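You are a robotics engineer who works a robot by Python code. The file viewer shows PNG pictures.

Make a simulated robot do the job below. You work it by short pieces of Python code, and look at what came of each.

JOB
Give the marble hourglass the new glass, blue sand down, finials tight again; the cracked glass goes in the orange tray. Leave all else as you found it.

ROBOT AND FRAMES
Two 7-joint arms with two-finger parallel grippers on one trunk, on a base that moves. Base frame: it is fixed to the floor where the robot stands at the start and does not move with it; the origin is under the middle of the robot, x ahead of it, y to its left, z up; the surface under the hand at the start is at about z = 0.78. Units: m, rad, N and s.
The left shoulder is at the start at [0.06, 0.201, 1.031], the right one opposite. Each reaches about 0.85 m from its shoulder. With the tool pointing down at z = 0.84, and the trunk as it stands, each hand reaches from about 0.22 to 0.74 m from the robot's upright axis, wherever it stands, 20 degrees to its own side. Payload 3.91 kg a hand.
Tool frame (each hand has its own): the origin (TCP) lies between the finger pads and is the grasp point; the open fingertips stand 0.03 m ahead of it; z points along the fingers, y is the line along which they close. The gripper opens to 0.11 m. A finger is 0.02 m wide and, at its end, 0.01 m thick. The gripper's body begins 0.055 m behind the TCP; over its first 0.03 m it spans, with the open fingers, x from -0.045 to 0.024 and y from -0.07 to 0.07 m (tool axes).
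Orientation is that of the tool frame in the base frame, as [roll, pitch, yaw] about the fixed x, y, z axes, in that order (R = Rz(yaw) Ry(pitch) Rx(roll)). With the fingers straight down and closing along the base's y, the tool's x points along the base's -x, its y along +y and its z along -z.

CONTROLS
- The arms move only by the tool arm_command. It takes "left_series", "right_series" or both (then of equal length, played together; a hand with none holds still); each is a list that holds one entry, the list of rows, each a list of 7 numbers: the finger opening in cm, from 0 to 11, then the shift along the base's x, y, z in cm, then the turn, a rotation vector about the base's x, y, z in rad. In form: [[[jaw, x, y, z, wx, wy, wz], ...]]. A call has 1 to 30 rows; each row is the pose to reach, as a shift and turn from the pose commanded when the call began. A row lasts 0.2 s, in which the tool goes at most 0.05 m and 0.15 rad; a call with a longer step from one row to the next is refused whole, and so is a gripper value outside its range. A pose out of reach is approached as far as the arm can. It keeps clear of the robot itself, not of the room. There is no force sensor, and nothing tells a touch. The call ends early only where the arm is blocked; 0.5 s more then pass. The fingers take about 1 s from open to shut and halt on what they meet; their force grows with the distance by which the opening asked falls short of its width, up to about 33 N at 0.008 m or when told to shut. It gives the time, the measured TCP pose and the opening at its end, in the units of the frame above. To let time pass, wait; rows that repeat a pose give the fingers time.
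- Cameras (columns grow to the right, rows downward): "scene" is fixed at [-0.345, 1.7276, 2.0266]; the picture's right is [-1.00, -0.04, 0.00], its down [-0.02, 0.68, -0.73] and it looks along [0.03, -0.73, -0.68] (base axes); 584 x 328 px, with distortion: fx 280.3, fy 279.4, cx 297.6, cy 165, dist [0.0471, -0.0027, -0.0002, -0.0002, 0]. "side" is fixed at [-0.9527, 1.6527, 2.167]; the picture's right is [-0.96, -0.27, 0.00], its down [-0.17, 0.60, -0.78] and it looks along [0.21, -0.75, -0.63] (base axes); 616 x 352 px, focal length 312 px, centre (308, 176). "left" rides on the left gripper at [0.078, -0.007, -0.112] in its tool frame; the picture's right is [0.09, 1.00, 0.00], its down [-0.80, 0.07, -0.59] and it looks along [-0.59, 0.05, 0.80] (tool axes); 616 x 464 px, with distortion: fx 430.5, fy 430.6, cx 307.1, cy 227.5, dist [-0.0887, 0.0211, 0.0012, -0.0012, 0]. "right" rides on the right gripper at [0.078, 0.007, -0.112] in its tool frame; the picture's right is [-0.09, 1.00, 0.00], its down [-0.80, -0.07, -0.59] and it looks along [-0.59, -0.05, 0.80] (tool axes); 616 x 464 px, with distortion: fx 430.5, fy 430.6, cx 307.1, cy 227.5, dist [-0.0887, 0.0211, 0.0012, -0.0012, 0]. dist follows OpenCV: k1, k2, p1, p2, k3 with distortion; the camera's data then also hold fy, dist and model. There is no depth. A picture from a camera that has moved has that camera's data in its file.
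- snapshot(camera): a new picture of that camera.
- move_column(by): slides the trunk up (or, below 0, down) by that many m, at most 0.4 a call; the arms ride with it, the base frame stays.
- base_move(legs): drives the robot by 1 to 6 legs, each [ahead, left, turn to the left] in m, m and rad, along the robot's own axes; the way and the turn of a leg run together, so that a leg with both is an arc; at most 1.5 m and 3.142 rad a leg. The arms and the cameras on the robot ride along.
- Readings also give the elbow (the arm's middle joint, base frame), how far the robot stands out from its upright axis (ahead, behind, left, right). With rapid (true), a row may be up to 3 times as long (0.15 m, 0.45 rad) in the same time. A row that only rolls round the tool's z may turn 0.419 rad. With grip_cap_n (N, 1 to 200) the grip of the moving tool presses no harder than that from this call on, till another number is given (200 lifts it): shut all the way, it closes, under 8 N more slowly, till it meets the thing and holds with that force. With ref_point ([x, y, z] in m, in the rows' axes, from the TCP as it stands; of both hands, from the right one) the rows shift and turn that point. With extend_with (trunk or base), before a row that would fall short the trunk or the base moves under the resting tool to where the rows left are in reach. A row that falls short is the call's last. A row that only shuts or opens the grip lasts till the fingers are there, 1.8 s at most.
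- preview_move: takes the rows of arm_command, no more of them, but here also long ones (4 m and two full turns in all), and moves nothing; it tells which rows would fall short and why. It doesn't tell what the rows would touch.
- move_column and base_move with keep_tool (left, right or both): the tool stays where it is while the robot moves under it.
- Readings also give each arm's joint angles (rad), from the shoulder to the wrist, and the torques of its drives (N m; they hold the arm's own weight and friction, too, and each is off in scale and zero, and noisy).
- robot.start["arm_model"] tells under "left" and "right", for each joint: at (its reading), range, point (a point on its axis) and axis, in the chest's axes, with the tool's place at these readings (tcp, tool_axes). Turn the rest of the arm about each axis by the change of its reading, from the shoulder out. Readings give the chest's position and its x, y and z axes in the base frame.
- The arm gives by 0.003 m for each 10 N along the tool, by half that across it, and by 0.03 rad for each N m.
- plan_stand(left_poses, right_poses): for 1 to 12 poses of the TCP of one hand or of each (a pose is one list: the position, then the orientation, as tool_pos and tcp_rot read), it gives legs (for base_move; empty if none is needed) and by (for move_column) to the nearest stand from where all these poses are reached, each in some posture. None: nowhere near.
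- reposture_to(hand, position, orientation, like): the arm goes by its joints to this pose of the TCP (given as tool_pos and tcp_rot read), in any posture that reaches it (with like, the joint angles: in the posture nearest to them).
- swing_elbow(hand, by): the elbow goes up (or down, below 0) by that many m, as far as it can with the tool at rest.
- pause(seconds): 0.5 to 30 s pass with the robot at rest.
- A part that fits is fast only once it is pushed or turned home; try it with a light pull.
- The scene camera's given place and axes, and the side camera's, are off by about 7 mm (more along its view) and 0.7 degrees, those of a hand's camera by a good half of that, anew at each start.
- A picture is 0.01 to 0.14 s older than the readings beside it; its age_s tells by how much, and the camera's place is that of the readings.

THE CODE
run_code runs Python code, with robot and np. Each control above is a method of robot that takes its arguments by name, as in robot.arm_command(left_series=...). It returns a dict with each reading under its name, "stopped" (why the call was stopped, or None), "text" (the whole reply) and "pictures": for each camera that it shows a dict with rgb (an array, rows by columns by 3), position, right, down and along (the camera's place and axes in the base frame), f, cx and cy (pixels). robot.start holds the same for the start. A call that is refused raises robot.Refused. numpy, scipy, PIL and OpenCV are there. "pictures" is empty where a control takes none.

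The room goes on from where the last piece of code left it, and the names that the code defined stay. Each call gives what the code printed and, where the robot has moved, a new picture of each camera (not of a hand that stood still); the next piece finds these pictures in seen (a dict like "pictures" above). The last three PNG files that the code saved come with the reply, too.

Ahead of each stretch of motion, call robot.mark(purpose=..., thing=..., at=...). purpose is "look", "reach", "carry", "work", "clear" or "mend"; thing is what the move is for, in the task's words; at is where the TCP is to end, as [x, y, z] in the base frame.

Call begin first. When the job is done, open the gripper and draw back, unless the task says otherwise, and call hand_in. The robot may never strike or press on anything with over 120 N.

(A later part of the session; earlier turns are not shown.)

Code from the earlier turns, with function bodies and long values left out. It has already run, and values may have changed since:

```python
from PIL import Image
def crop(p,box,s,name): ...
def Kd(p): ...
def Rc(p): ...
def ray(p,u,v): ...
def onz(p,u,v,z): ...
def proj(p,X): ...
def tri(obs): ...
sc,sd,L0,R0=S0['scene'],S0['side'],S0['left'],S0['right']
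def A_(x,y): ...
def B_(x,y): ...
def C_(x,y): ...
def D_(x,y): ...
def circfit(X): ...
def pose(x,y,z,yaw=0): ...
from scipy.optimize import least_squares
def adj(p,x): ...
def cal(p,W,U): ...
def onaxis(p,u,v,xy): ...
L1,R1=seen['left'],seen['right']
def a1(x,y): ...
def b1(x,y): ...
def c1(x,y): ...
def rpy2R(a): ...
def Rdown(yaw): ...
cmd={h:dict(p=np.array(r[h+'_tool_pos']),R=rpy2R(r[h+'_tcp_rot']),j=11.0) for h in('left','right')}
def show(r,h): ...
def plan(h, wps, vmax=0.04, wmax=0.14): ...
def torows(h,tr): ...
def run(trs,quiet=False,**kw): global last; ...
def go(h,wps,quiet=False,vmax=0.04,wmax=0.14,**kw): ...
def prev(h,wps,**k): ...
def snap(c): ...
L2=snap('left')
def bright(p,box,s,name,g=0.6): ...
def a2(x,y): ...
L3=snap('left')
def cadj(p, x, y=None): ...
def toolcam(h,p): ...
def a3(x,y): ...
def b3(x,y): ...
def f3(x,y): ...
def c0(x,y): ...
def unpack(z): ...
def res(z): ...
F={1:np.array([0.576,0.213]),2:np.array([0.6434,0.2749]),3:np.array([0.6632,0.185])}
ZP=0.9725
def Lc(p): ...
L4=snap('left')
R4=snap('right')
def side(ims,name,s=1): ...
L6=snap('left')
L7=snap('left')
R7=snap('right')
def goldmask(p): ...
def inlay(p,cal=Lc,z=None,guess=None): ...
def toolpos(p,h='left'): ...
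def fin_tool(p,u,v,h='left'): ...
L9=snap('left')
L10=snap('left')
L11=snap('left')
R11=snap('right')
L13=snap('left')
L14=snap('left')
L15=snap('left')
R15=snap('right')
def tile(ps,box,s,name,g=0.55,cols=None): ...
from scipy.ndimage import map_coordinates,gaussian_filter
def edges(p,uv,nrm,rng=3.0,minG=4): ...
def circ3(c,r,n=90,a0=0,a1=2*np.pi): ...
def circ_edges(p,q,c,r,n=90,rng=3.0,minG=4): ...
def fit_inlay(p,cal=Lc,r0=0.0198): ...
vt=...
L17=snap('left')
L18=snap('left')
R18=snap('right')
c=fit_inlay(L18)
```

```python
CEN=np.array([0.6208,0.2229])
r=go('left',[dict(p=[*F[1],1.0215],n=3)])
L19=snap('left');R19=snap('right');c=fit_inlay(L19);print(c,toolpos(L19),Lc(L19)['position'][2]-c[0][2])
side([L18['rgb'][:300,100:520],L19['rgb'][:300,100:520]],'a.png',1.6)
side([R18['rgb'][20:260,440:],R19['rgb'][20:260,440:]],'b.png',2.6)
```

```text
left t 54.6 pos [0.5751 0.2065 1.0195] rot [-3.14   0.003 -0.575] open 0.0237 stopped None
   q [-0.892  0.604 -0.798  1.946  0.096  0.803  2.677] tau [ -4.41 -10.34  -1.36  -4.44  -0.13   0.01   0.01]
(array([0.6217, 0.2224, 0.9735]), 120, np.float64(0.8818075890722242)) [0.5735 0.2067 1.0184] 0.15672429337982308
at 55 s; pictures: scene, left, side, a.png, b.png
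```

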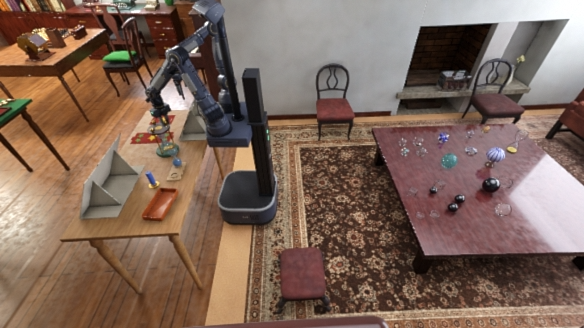

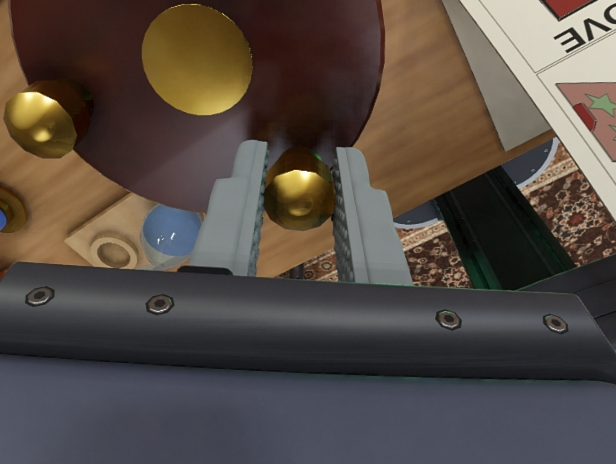

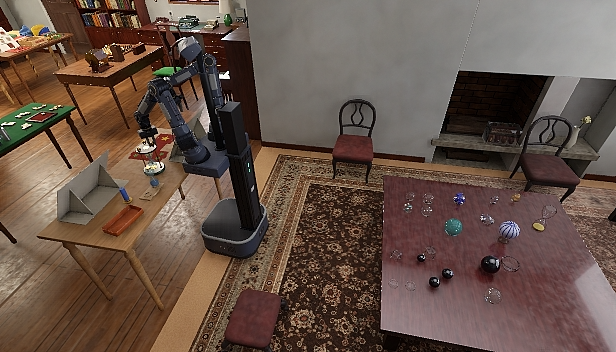

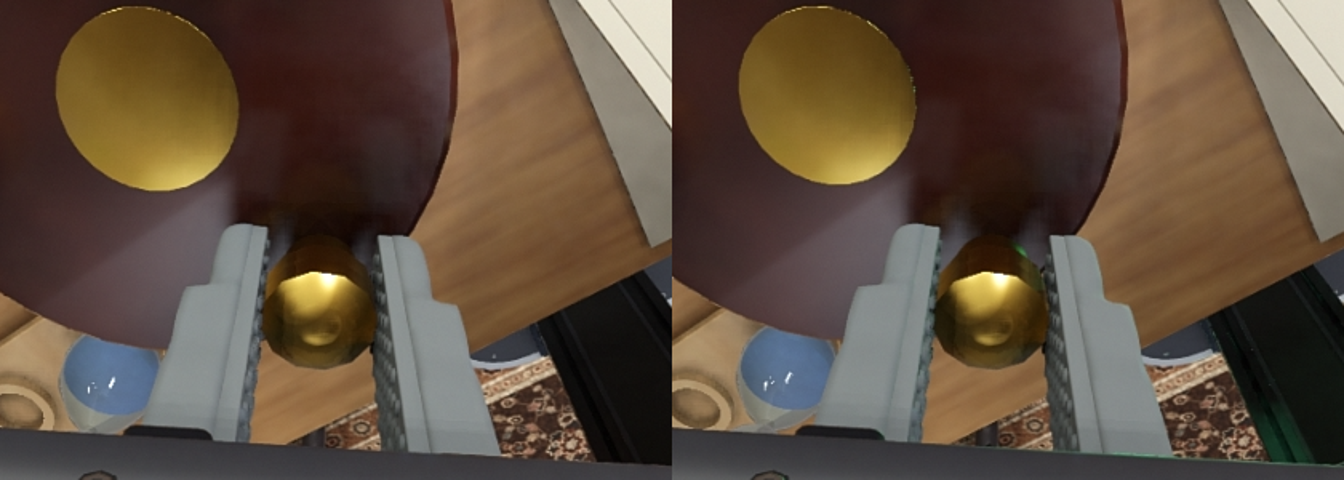

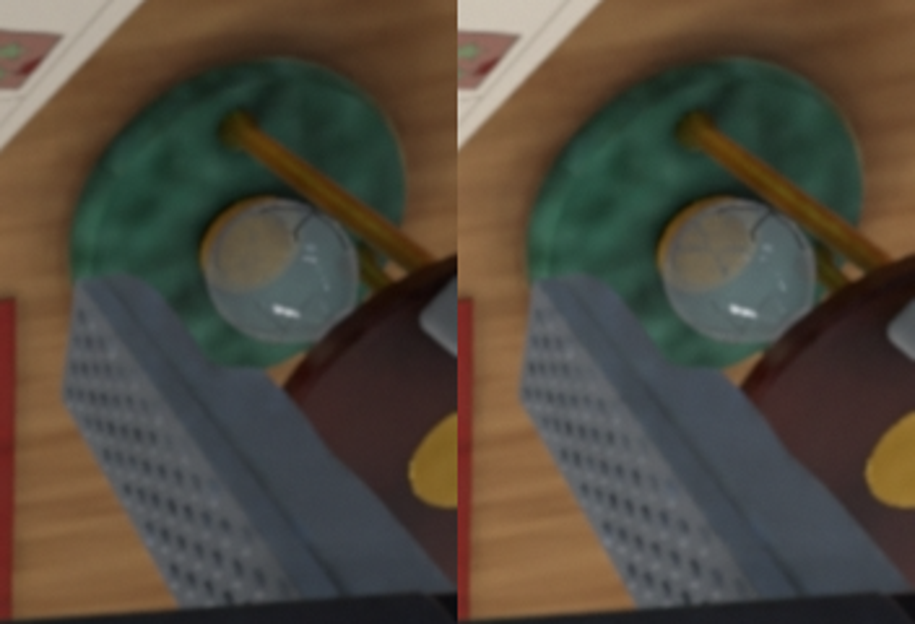

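```python
bright(L6,(100,80,240,260),5,'a.png',0.8);bright(L14,(120,90,260,270),5,'b.png',0.8);bright(L2,(280,160,560,290),4,'c.png',0.8)
def plane2(p,a,b):
    o,r1=ray(p,*a);_,r2=ray(p,*b);n=np.cross(r1,r2);return n/np.linalg.norm(n),o
n1,o1=plane2(R0,(0,108),(616,-1));n2,o2=plane2(R1,(20,58),(270,0))
for y in(-0.2,0,0.1):
    A=np.array([n1[[0,2]],n2[[0,2]]]);b=np.array([n1@o1-n1[1]*y,n2@o2-n2[1]*y]);print(y,np.linalg.solve(A,b))
```

```text
-0.2 [0.4667 1.0263]
0 [0.4457 1.045 ]
0.1 [0.4351 1.0544]
at 55 s; pictures: a.png, b.png, c.png
```

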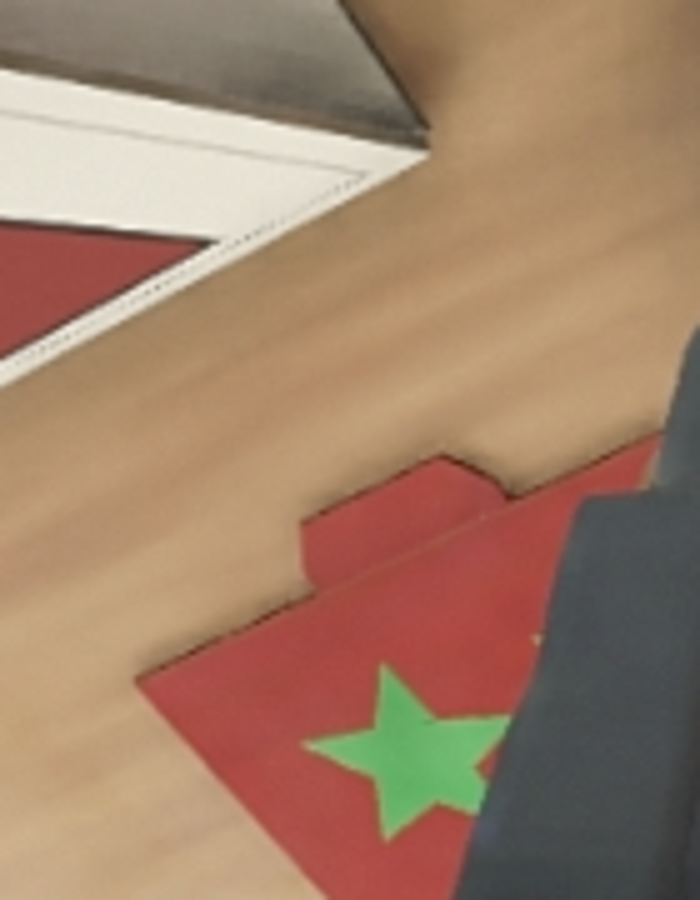

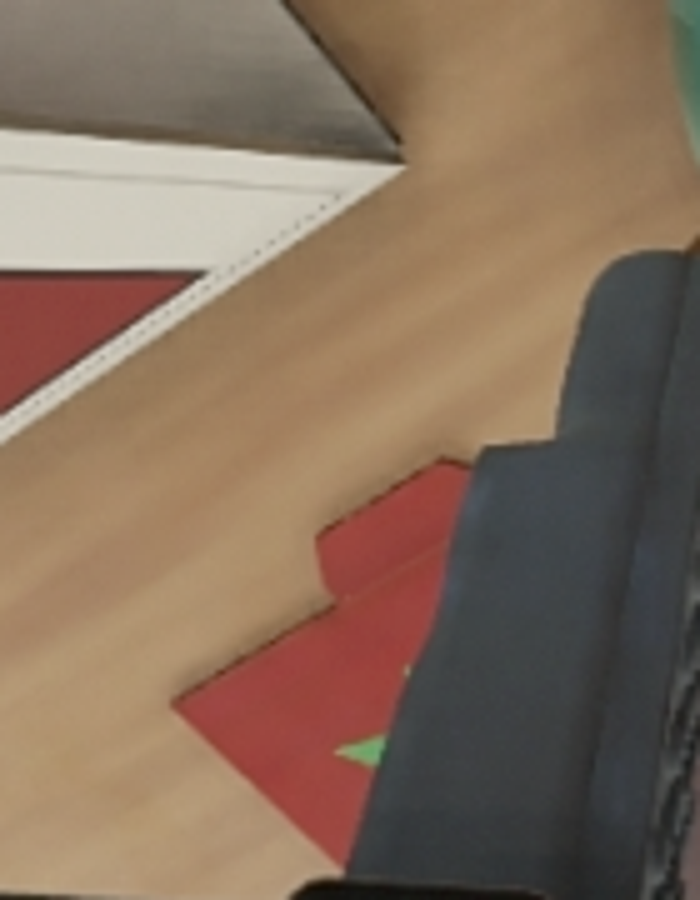

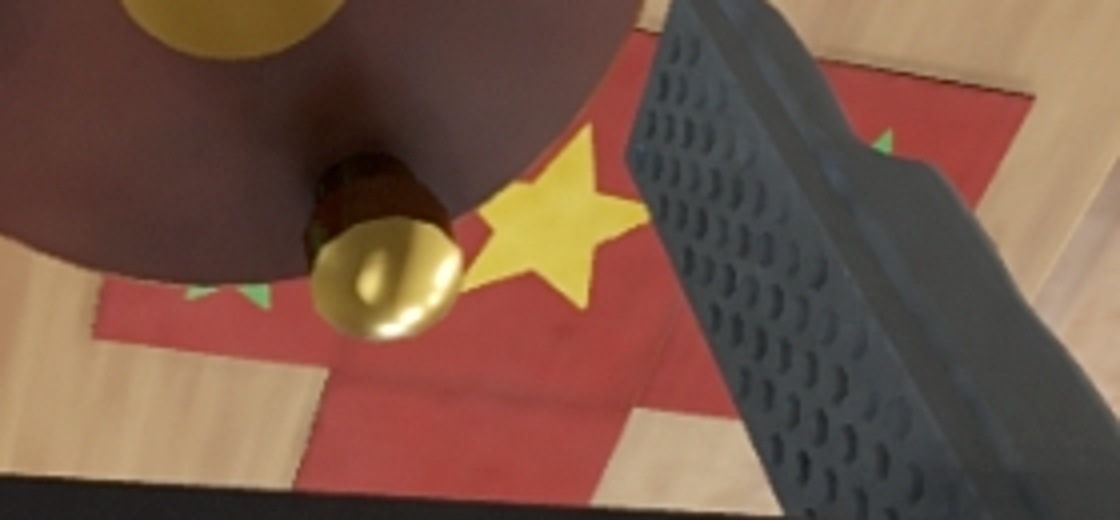

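```python
print('paper corner',tri([(Lc(L6),100+136/5-.5,80+681/5-.5),(Lc(L14),120+172/5-.5,90+704/5-.5),(Lc(L2),280+93/4-.5,160+338/4-.5)]))
print('easel foot',tri([(Lc(L6),100+431/5-.5,80+155/5-.5),(Lc(L14),120+407/5-.5,90+166/5-.5),(Lc(L1),*a1(114,235))]))
print('easel base near corner',tri([(Lc(L0),22.5,44),(Lc(L2),91,134)]), onz(Lc(L0),22.5,44,0.778))
print('L3 board edge',[onz(Lc(L3),u,v,z) for u,v,z in [(444,10,0.778)]])
# board's left edge, from L2 and L3
n1,o1=plane2(Lc(L2),(110,264),(236,177));n2,o2=plane2(Lc(L3),(444,10),(506,285))
for z in(0.78,0.9,1.02):
    A=np.array([n1[:2],n2[:2]]);b=np.array([n1@o1-n1[2]*z,n2@o2-n2[2]*z]);print(z,np.linalg.solve(A,b))
bright(R1,(300,60,480,280),5,'a.png',0.8)
```

```text
paper corner (array([ 0.6676, -0.0106,  0.7707]), [0.0007, 0.0004, 0.0004])
easel foot (array([0.5914, 0.1046, 0.781 ]), [0.0007, 0.0009, 0.0002])
easel base near corner (array([0.4004, 0.0863, 0.7748]), [0.0007, 0.0007]) [0.3995 0.089  0.778 ]
L3 board edge [array([0.5924, 0.0989, 0.778 ])]
0.78 [0.5844 0.0956]
0.9 [0.5301 0.0977]
1.02 [0.4759 0.0998]
at 55 s; pictures: a.png
```

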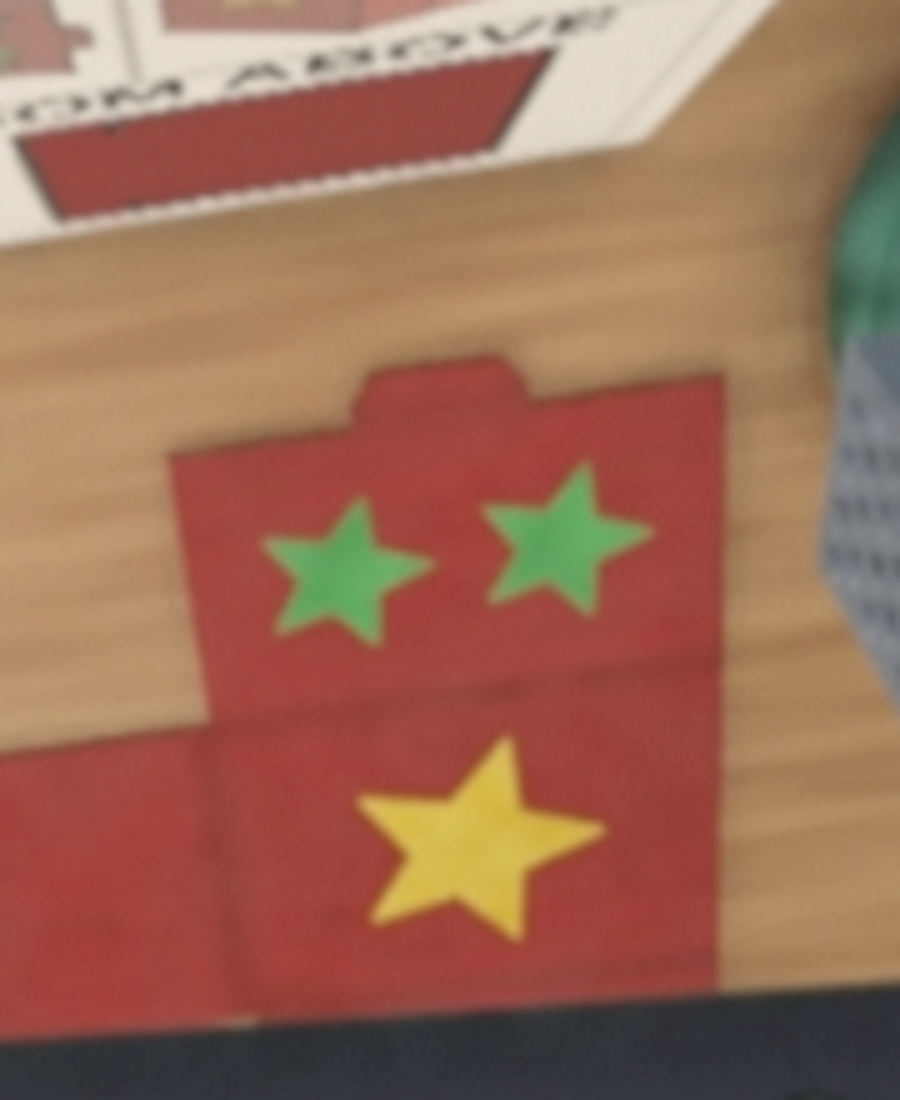

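```python
def smooth(h,tr,k=1):
    # rounds the corners of a planned path; ends stay
    c=cmd[h];P_=np.array([c['p']]+[t[1] for t in tr])
    for _ in range(k): P_[1:-1]=0.25*P_[:-2]+0.5*P_[1:-1]+0.25*P_[2:]
    return [(t[0],p,t[2]) for t,p in zip(tr,P_[1:])]
def flow(h,wps,k=2,quiet=False,vmax=0.04,wmax=0.145,**kw): return run({h:smooth(h,plan(h,wps,vmax,wmax),k)},quiet,**kw)
yawL=2.583
def yaw_of(h): return (cmd[h]['R']*Rdown(0).inv()).as_rotvec()[2]
print(yaw_of('left'))
SP={1:np.array([0.450,0.208]),2:np.array([0.450,0.268]),3:np.array([0.487,0.238])}
robot.mark(purpose='carry',thing='first finial',at=[*SP[1],0.809])
y0=yaw_of('left')
wps=[dict(p=[*F[1],1.05],n=2),dict(p=[0.50,0.245,1.055],dyaw=-1.15),dict(p=[0.455,0.235,1.02],dyaw=-0.85),dict(p=[0.45,0.215,0.92],dyaw=-(y0-2.0)),dict(p=[*SP[1],0.84]),dict(p=[*SP[1],0.822],n=2)]
prev('left',wps,wmax=0.145)
```

```text
2.570444078461241
25 left hand would fall short: row 24, 25 (row 24: the arm would meet the robot's body; short by 0.009 m and 0.0 rad; the last pose is in reach with the trunk moved by -0.05 m; with extend_with the robot looks for a place from which the rows are in reach)
at 55 s; pictures: scene, side
```

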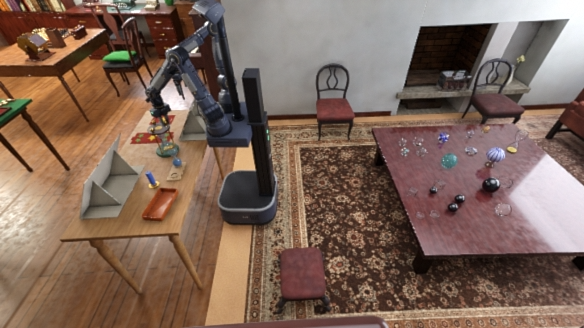

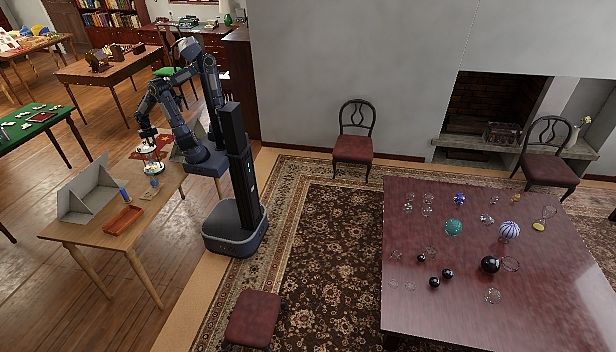

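```python
def pv(h,wps,**k):
    t=plan(h,wps,**k)
    if len(t)>30: t=[t[i] for i in np.unique(np.linspace(0,len(t)-1,30).round().astype(int))]
    return robot.preview_move(**{h+'_series':[torows(h,t)]})['text']
for sp,yw in [((0.48,0.21),0),((0.48,0.265),0),((0.465,0.24),0),((0.47,0.24),-0.5),((0.47,0.24),0.5),((0.45,0.24),1.57),((0.45,0.20),-1.57)]:
    print(sp,yw,pv('left',[dict(p=[*F[1],1.05],n=2),dict(p=[*sp,1.03],dyaw=yw-y0),dict(p=[*sp,0.804])],wmax=0.2)[:150])
print(pv('left',[dict(p=[*F[1],1.05],n=2),dict(p=[0.6,0.40,1.03],dyaw=0.3),dict(p=[0.6,0.40,0.804])],wmax=0.2)[:150])
```

```text
(0.48, 0.21) 0 every row is in reach
(0.48, 0.265) 0 every row is in reach
(0.465, 0.24) 0 every row is in reach
(0.47, 0.24) -0.5 every row is in reach
(0.47, 0.24) 0.5 every row is in reach
(0.45, 0.24) 1.57 every row is in reach
(0.45, 0.2) -1.57 every row is in reach
every row is in reach
at 55 s; pictures: scene, side
```

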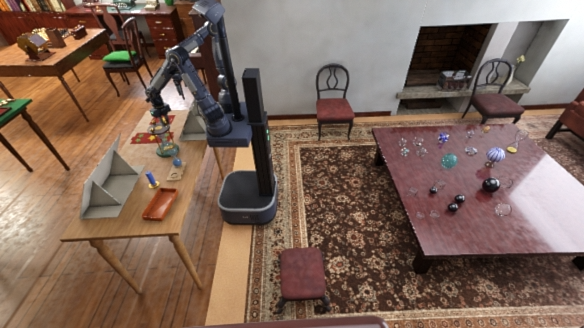

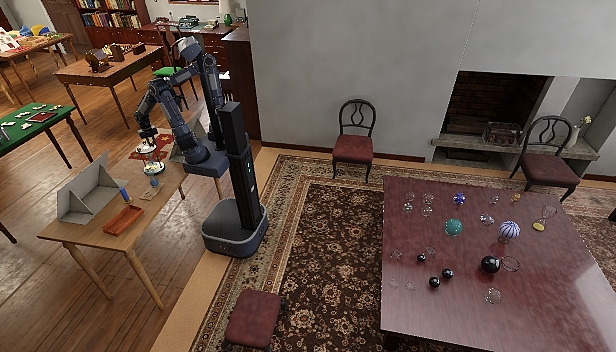

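```python
SP={1:np.array([0.450,0.232]),2:np.array([0.450,0.264]),3:np.array([0.450,0.296])}
YS=np.pi/2
robot.mark(purpose='carry',thing='first finial',at=[*SP[1],0.809])
wps=[dict(p=[*F[1],1.05],n=2),dict(p=[0.455,0.25,1.05],dyaw=YS-y0),dict(p=[0.45,0.245,0.93]),dict(p=[*SP[1],0.84]),dict(p=[*SP[1],0.82],n=2)]
r=flow('left',wps)
L20=snap('left');R20=snap('right')
bright(L20,(150,60,460,290),3,'a.png',0.8)
```

```text
left t 58.6 pos [0.4476 0.2292 0.8202] rot [ 3.138 -0.002 -1.569] open 0.0237 stopped None
   q [-0.438  1.026 -0.408  2.354 -0.038 -0.14   1.815] tau [ -4.08 -13.25  -0.47   1.31  -0.14  -0.14  -0.06]
at 59 s; pictures: scene, left, side, a.png
```

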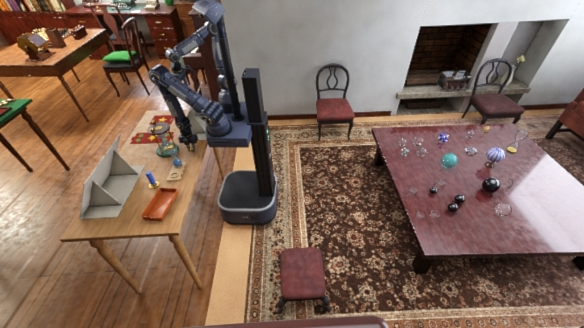

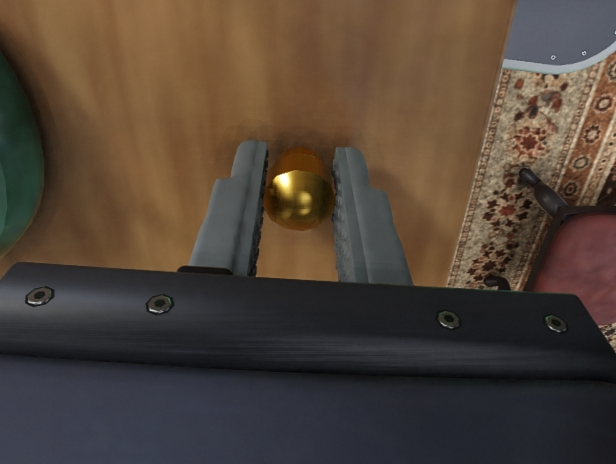

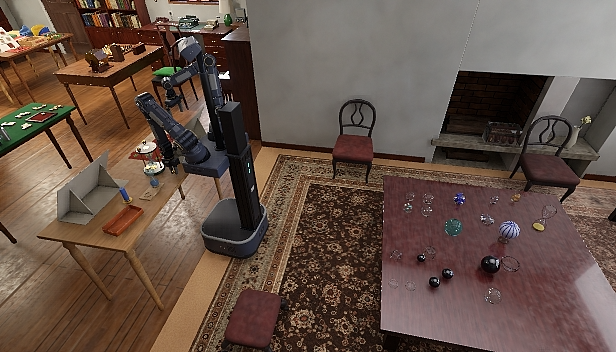

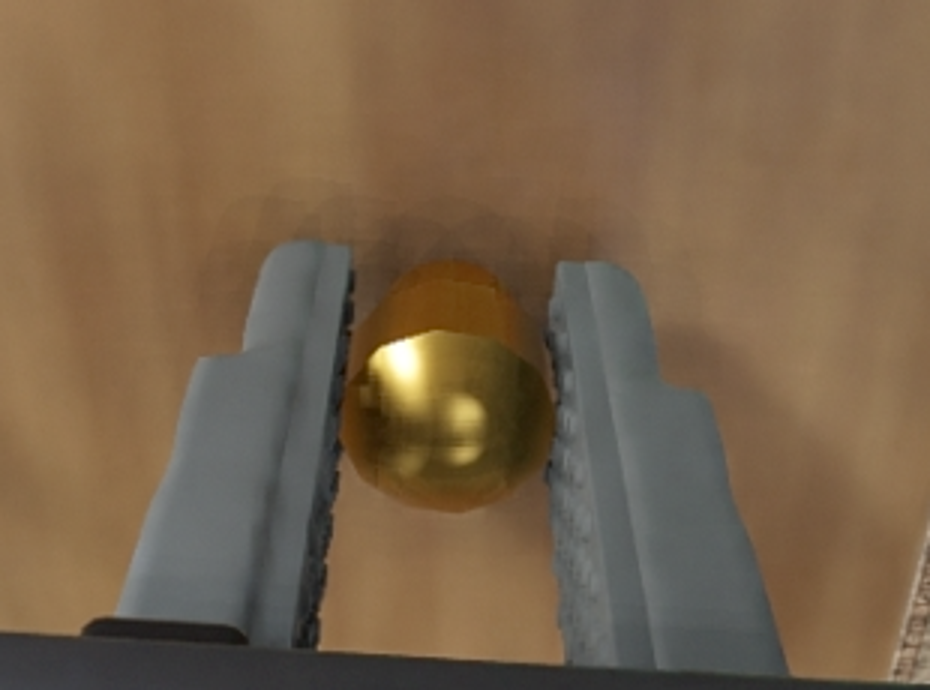

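```python
n1,o1=plane2(Lc(L2),(65,0),(84,175));n2,o2=plane2(Lc(L20),(515,0),(447,285))
for y in(0.1,0.2,0.3):
    A=np.array([n1[[0,2]],n2[[0,2]]]);b=np.array([n1@o1-n1[1]*y,n2@o2-n2[1]*y]);print(y,np.linalg.solve(A,b))
r=go('left',[dict(p=[*SP[1],0.810],n=3)]);L21=snap('left')
r=go('left',[dict(p=[*SP[1],0.806],n=2)]);L22=snap('left')
tile([L20,L21,L22],(220,90,380,240),3,'a.png',g=0.8)
for p in(L20,L21,L22):print(toolpos(p))
```

```text
0.1 [0.3636 0.728 ]
0.2 [0.2406 0.4832]
0.3 [0.1176 0.2384]
left t 59.9 pos [0.4477 0.2302 0.8111] rot [ 3.138 -0.002 -1.569] open 0.0237 stopped None
   q [-0.419  1.061 -0.401  2.34  -0.038 -0.162  1.812] tau [ -4.53 -11.48  -0.82   0.54   0.07  -0.12  -0.07]
left t 60.5 pos [0.4477 0.2301 0.811 ] rot [ 3.14   0.    -1.571] open 0.0237 stopped None
   q [-0.421  1.065 -0.403  2.339 -0.037 -0.164  1.812] tau [-3.16 -8.51 -0.61 -0.5   0.03 -0.3  -0.07]
[0.4468 0.2296 0.8186]
[0.4472 0.2306 0.81  ]
[0.4467 0.2298 0.8093]
at 61 s; pictures: scene, left, side, a.png
```

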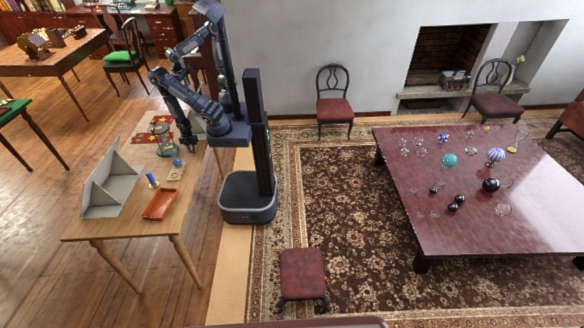

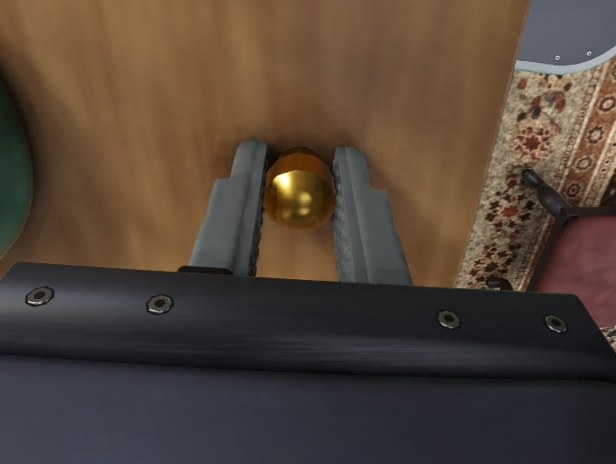

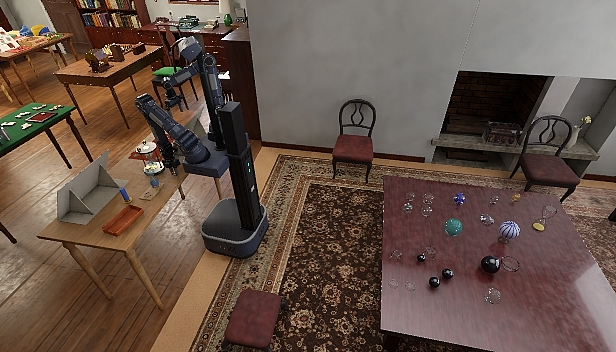

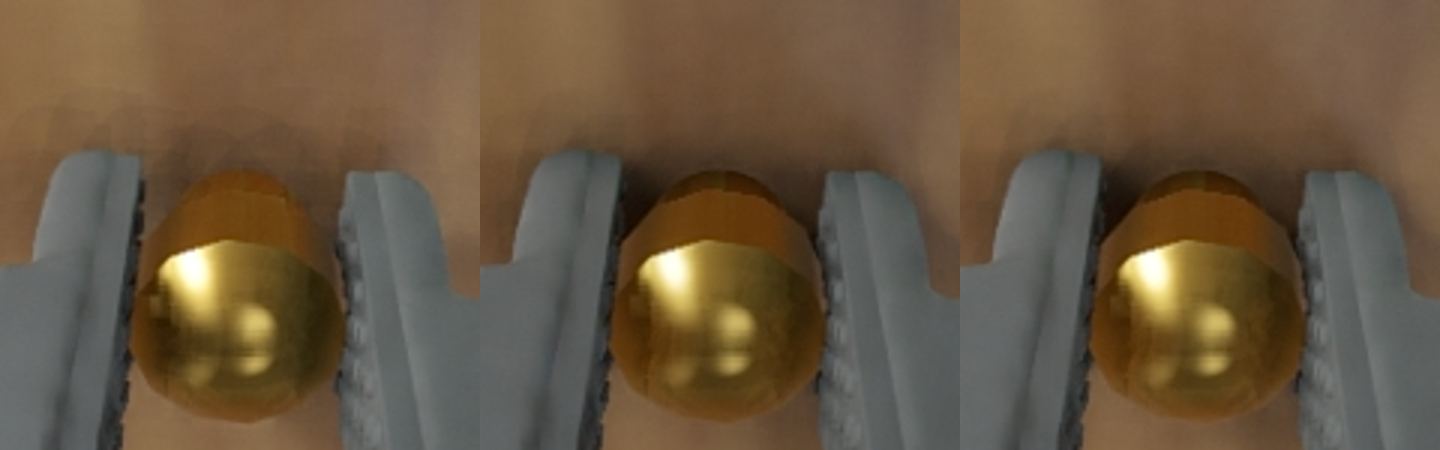

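```python
def frame(c,ang):
    return {k:np.array(c)+0.0527*np.array([np.cos(ang+d),np.sin(ang+d)]) for k,d in((1,0),(2,-2*np.pi/3),(3,2*np.pi/3))}
CEN=np.array([0.6212,0.2227]);F=frame(CEN,np.radians(197.2));print(F)
robot.mark(purpose='clear',thing='first finial',at=[*SP[1],0.87])
r=go('left',[dict(p=[*SP[1],0.8098]),dict(j=3.8),dict(p=[*SP[1],0.85],n=2)])
L23=snap('left')
robot.mark(purpose='reach',thing='second finial',at=[*F[2],1.008])
wps=[dict(p=[0.452,0.24,0.90],n=2),dict(p=[0.46,0.25,1.03],dyaw=-1.5),dict(p=[0.53,0.262,1.07],dyaw=-1.4),dict(p=[*F[2],1.06],dyaw=-1.6),dict(p=[*F[2],1.045],dyaw=-0.55)]
r=flow('left',wps,wmax=0.3,rapid=True)
L24=snap('left')
side([L23['rgb'][:300,100:520],L24['rgb'][:300,100:520]],'a.png',1.7)
```

```text
{1: array([0.5709, 0.2071]), 2: array([0.6329, 0.2741]), 3: array([0.6599, 0.1869])}
left t 62.2 pos [0.4487 0.2305 0.8504] rot [ 3.139 -0.002 -1.571] open 0.038 stopped None
   q [-0.496  0.908 -0.443  2.391 -0.026 -0.047  1.796] tau [ -3.43 -11.85  -0.75   0.49  -0.1   -0.1   -0.08]
left t 67.0 pos [0.6313 0.2732 1.0441] rot [ 3.14   0.002 -0.339] open 0.038 stopped None
   q [ 0.143  0.499  0.34   1.73  -0.59   1.068 -2.997] tau [ -4.81 -14.47   2.48  -4.69   0.01  -0.11   0.02]
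at 67 s; pictures: scene, left, side, a.png
```

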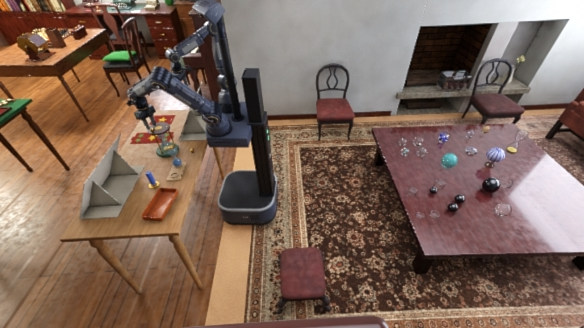

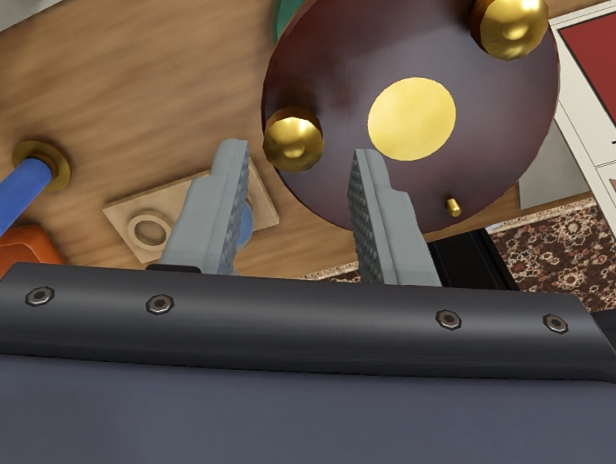

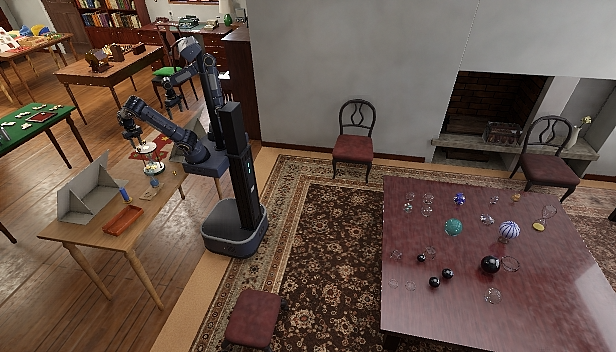

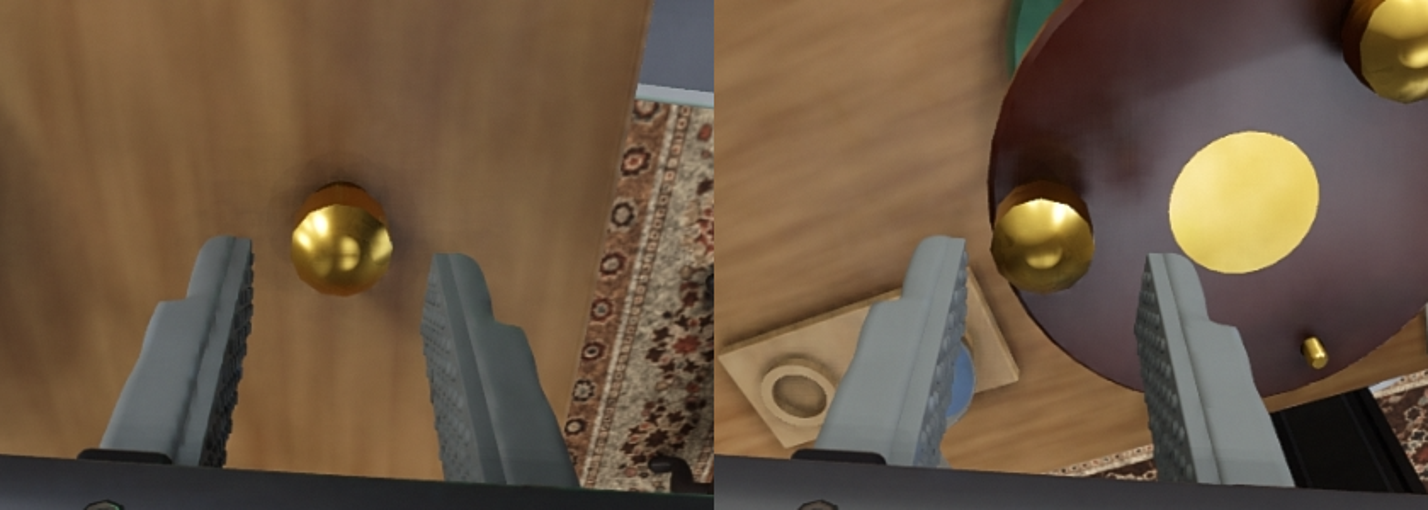

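```python
bright(L24,(250,95,340,185),9,'a.png',0.7);bright(L24,(425,180,485,240),12,'b.png',0.7);bright(L23,(260,95,350,185),9,'c.png',0.7)
c=fit_inlay(L24);print(c,toolpos(L24))
```

```text
(array([0.6208, 0.2235, 0.9717]), 35, np.float64(0.4751514141979475)) [0.631  0.2727 1.0415]
at 67 s; pictures: a.png, b.png, c.png
```

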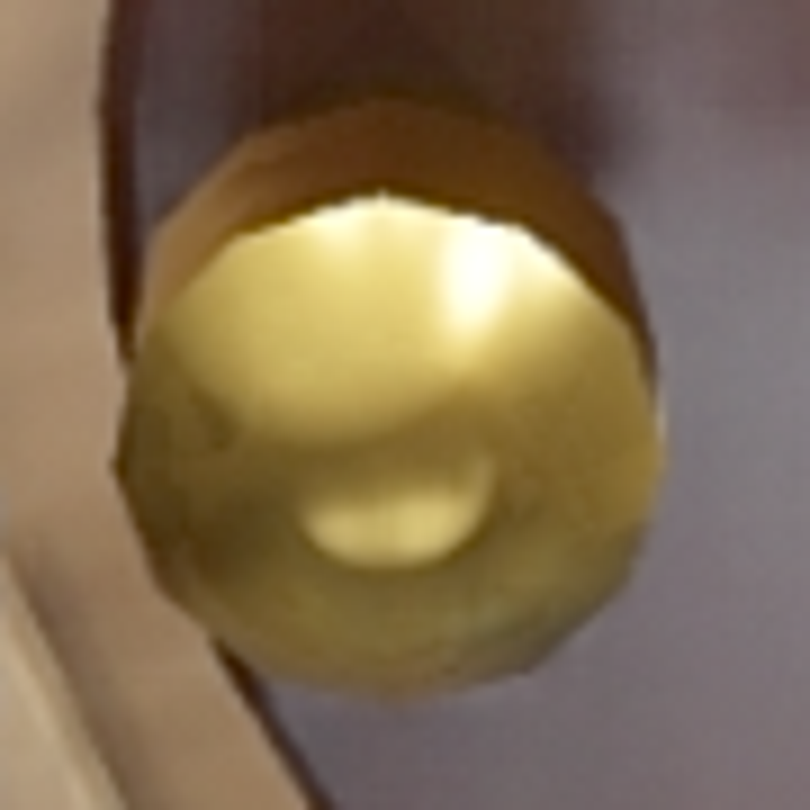

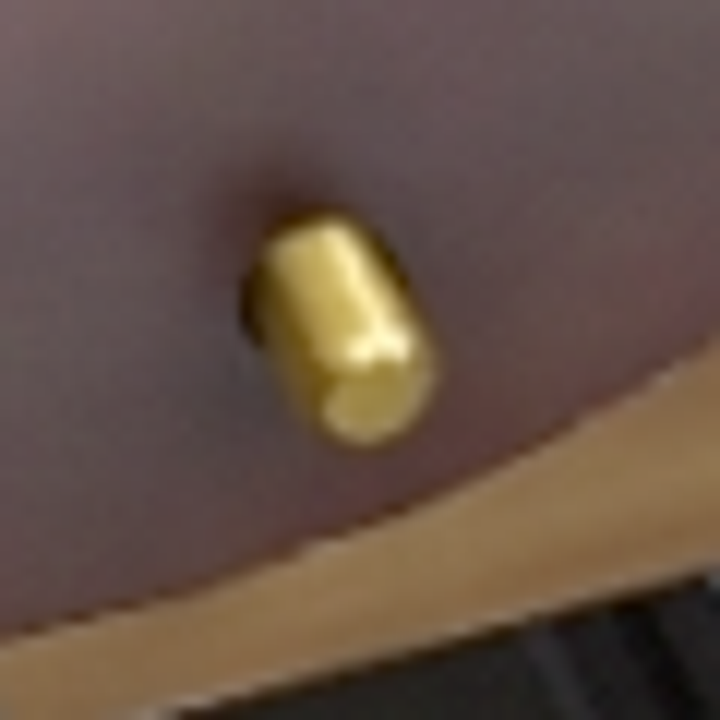

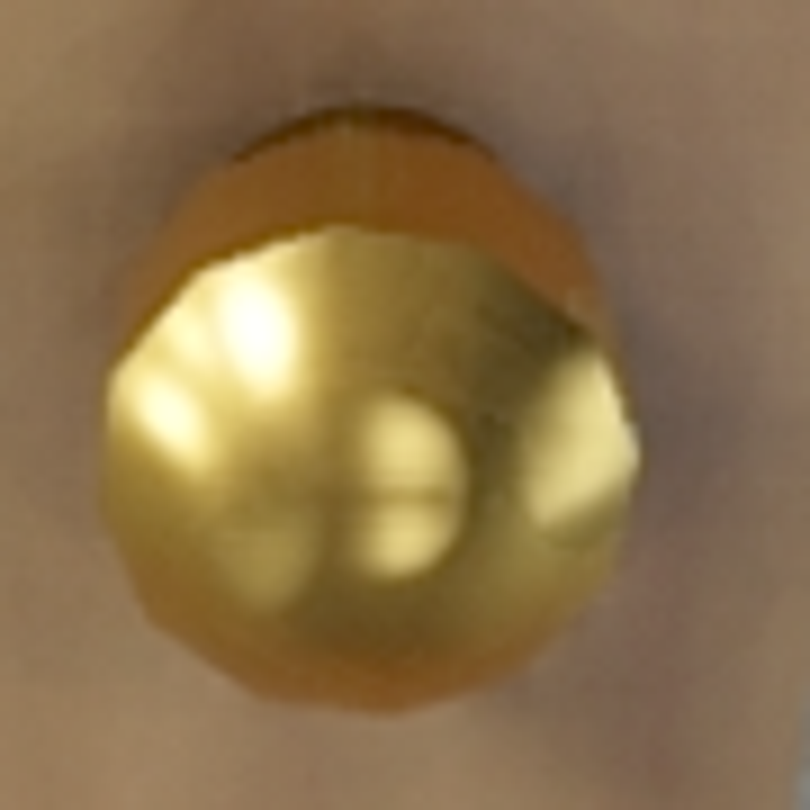

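```python
q=Lc(L24);zp=c[0][2]
a=onz(q,250+383/9-.5,95+196/9-.5,zp+0.0238);b=onz(q,250+398/9-.5,95+700/9-.5,zp+0.0238);f2=(a+b)/2;print('f2',f2,np.linalg.norm(a-b),'vertex dir',np.degrees(np.arctan2(*(a-b)[[1,0]])))
s1=onz(q,425+320/12-.5,180+280/12-.5,zp);print('stud base',s1,'top',onaxis(q,425+376/12-.5,180+395/12-.5,s1[:2]),np.linalg.norm(onz(q,425+320/12-.5,180+395/12-.5,zp+.008)-onz(q,425+432/12-.5,180+395/12-.5,zp+.008)))
print(np.degrees(np.arctan2(*(s1-c[0])[[1,0]])),np.degrees(np.arctan2(*(f2-c[0])[[1,0]])),np.linalg.norm((f2-c[0])[:2]))
off=cmd['left']['p']-toolpos(L24);print('cmd - cam tcp',off)
print('finial1 on table',onz(Lc(L23),260+371/9-.5,95+470/9-.5,0.8098-0.0015-0.033+0.0238),cmd['left']['p'])
```

```text
f2 [0.6335 0.2747 0.9955] 0.02468446327804169 vertex dir -13.923745529700257
stud base [0.5714 0.2084 0.9717] top [0.5714 0.2085 0.9803] 0.004764121670440209
-163.06379138776842 76.18427201995021 0.05280733195975977
cmd - cam tcp [0.0019 0.0014 0.0035]
finial1 on table [0.4465 0.2309 0.7991] [0.6329 0.2741 1.045 ]
at 67 s; pictures: none, as the robot has not moved
```

```python
G=np.array([0.6352,0.2760])
r=go('left',[dict(p=[*G,1.0095],dyaw=0.05,n=3),dict(j=0)])
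L25=snap('left');c=fit_inlay(L25);print(c,toolpos(L25))
tile([L4,L25],(250,110,350,235),4.5,'a.png')
for d in(6.3,6.5,6.7):print(d,pv('left',[dict(dyaw=d,w=0.3)])[:200])
```

```text
left t 68.7 pos [0.6328 0.275  1.0087] rot [-3.14  -0.002 -0.289] open 0.0237 stopped None
   q [ 0.15   0.557  0.304  1.761 -0.632  0.97  -2.925] tau [ -4.79 -14.44   2.45  -4.15  -0.2   -0.03   0.02]
(array([0.6214, 0.2239, 0.9716]), 111, np.float64(0.45411230394998964)) [0.633  0.2755 1.006 ]
6.3 every row is in reach
6.5 every row is in reach
6.7 every row is in reach
at 69 s; pictures: scene, left, side, a.png
```

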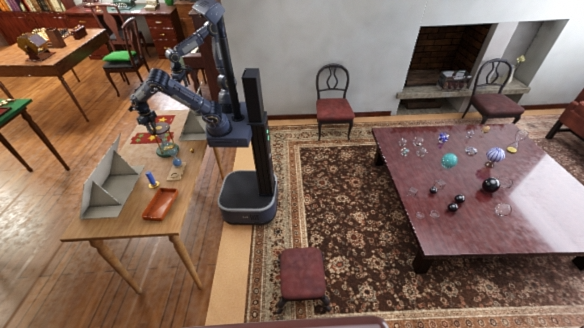

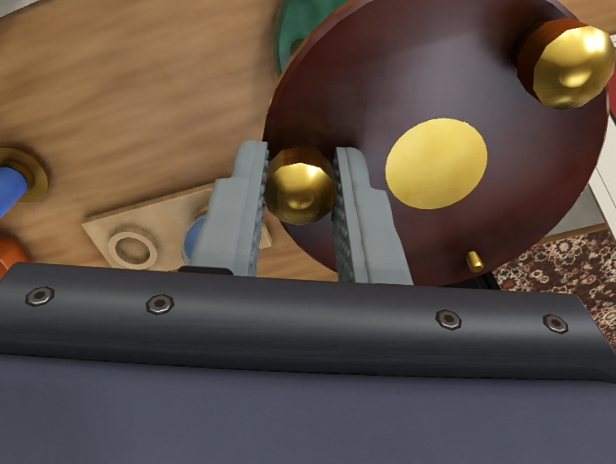

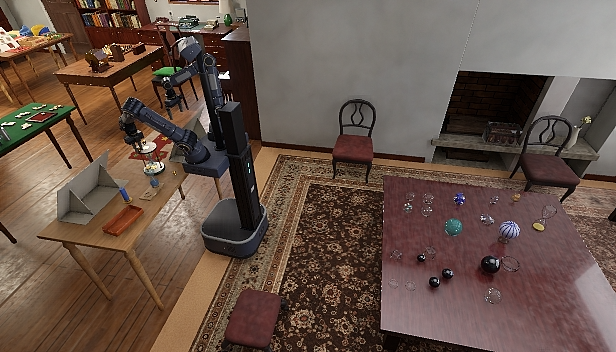

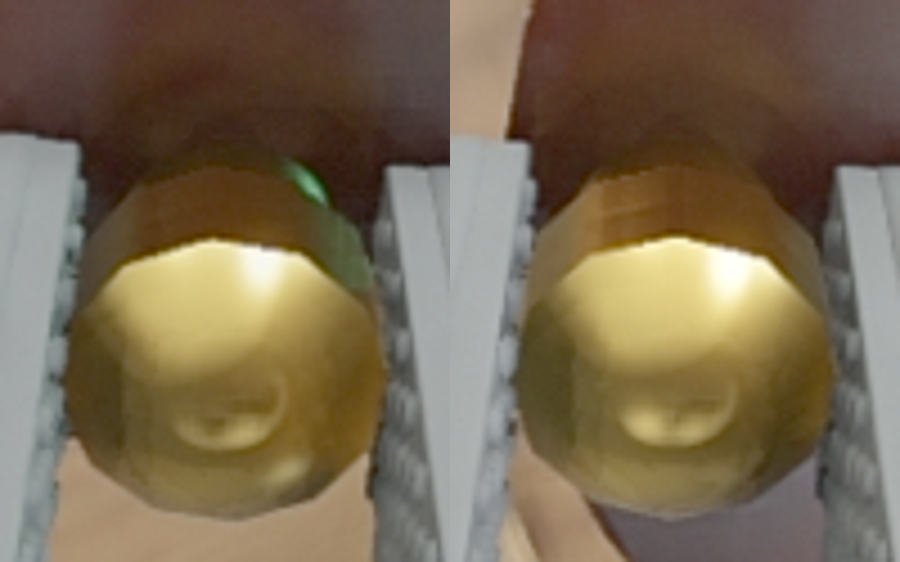

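```python
robot.mark(purpose='work',thing='second finial',at=[*G,1.011])
def stroke(ang,dz,w=0.265):
    p=cmd['left']['p']+[0,0,dz];s=np.sign(ang)
    return go('left',[dict(p=p,dyaw=0.13*s),dict(dyaw=ang-0.13*s,w=w)])
def rewind(ang,p,j=3.6):
    s=np.sign(ang)
    return go('left',[dict(j=j),dict(p=p,dyaw=0.14*s),dict(dyaw=ang-0.14*s,w=0.41),dict(j=0)])
def state(n=''):
    p=snap('left')
    try:
        c=fit_inlay(p);print(n,'inlay',c[0],c[1],'tcp',toolpos(p),'cam above plate',round(Lc(p)['position'][2]-c[0][2],4),'cmd',cmd['left']['p'])
    except Exception as e: print('no inlay',e)
    return p
r=stroke(6.6,0.0006);L26=state();R26=snap('right')
side([L25['rgb'][:300,200:],L26['rgb'][:300,200:]],'a.png',1.7)
side([R19['rgb'][20:260,440:],R26['rgb'][20:260,440:]],'b.png',2.6)
```

```text
left t 74.4 pos [0.6329 0.2757 1.0102] rot [3.14  0.001 0.036] open 0.0237 stopped None
   q [-0.876  0.967 -1.262  1.752  0.675  1.004  2.646] tau [ -6.26 -11.63  -3.09  -5.98   0.94  -0.53   0.  ]
 inlay [0.6212 0.2238 0.9723] 94 tcp [0.6325 0.2752 1.0078] cam above plate 0.1475 cmd [0.6352 0.276  1.0101]
at 74 s; pictures: scene, left, side, a.png, b.png
```

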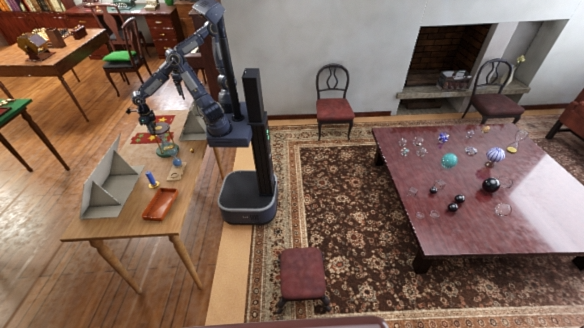

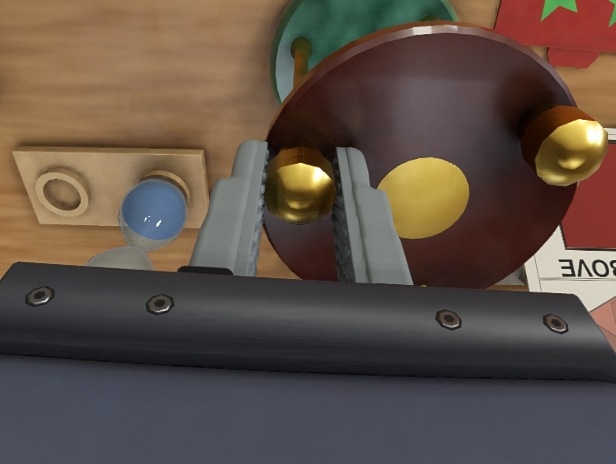

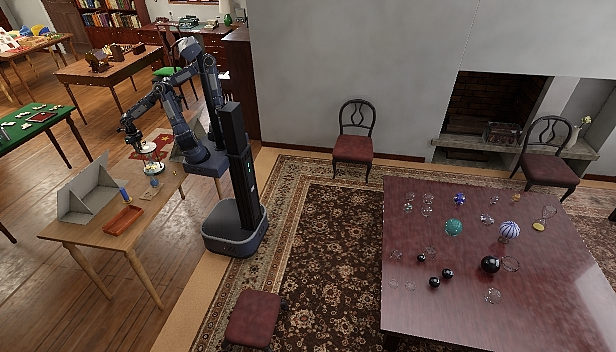

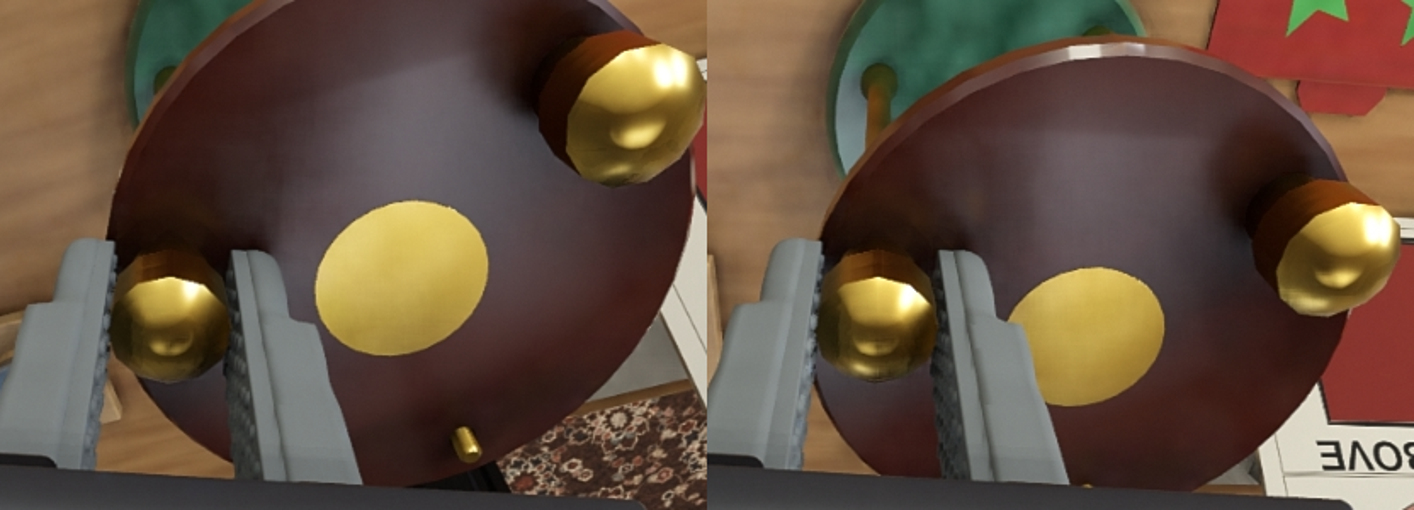

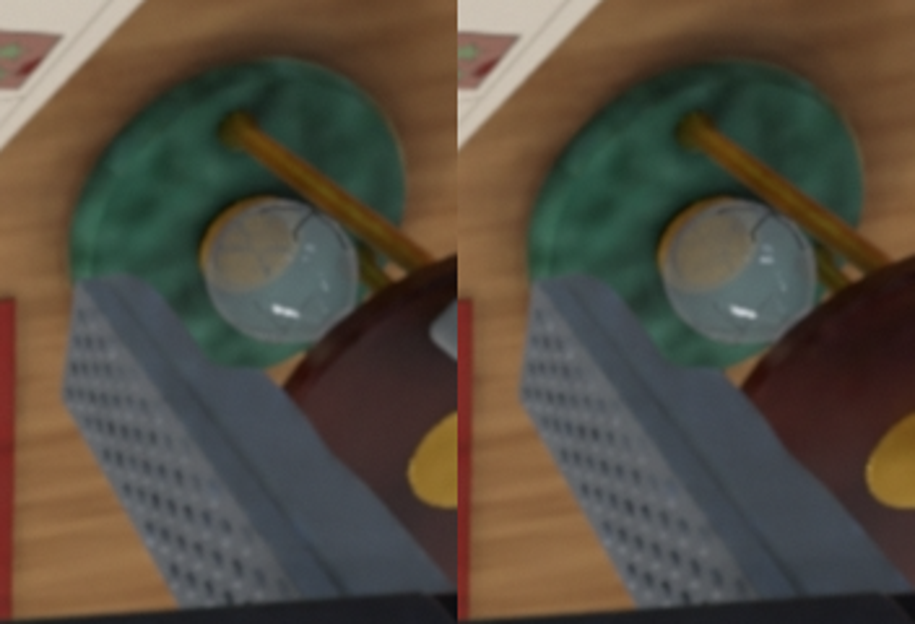

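```python
r=rewind(-6.6,[*G,1.0105]);state()
r=stroke(6.6,0.0006);state()
r=rewind(-6.6,[*G,1.0115]);L27=state()
p=cmd['left']['p']
r=go('left',[dict(p=p+[0,0,0.0008],dyaw=0.13),dict(dyaw=6.0,w=0.265),dict(p=p+[0,0,0.004],dyaw=0.56)]);L28=state();R28=snap('right')
side([L27['rgb'][:300,200:],L28['rgb'][:300,200:]],'a.png',1.7)
side([R26['rgb'][20:260,440:],R28['rgb'][20:260,440:]],'b.png',2.6)
```

```text
left t 79.9 pos [0.6335 0.2739 1.0109] rot [-3.137  0.002 -0.289] open 0.0237 stopped None
   q [ 0.154  0.559  0.314  1.754 -0.639  0.984 -2.92 ] tau [ -5.78 -14.18   3.63  -3.59   0.44  -0.14  -0.04]
 inlay [0.6206 0.224  0.972 ] 116 tcp [0.6327 0.2753 1.008 ] cam above plate 0.1477 cmd [0.6352 0.276  1.0105]
left t 85.5 pos [0.6344 0.2755 1.0111] rot [-3.14  -0.003  0.031] open 0.0237 stopped None
   q [-0.878  0.953 -1.257  1.754  0.661  0.997  2.653] tau [ -5.24 -10.75  -2.06  -3.45   0.48   0.37   0.03]
 inlay [0.6219 0.2231 0.9727] 93 tcp [0.6338 0.2745 1.0095] cam above plate 0.1488 cmd [0.6352 0.276  1.0111]
left t 90.7 pos [0.6331 0.2751 1.01  ] rot [ 3.138  0.004 -0.283] open 0.0237 stopped None
   q [ 0.159  0.559  0.318  1.751 -0.628  0.988 -2.923] tau [ -5.3  -14.44   3.01  -4.01   0.11  -0.21   0.01]
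 inlay [0.6204 0.2244 0.9718] 116 tcp [0.6324 0.2759 1.0081] cam above plate 0.148 cmd [0.6352 0.276  1.0115]
left t 96.8 pos [0.634  0.2744 1.0126] rot [ 3.141 -0.002  0.121] open 0.0237 stopped None
   q [-0.885  0.956 -1.269  1.756  0.672  1.007  2.733] tau [ -5.08 -12.39  -3.33  -4.12   0.07   0.33  -0.08]
 inlay [0.6216 0.2226 0.9717] 86 tcp [0.6334 0.2738 1.0109] cam above plate 0.1512 cmd [0.6352 0.276  1.0155]
at 97 s; pictures: scene, left, side, a.png, b.png
```

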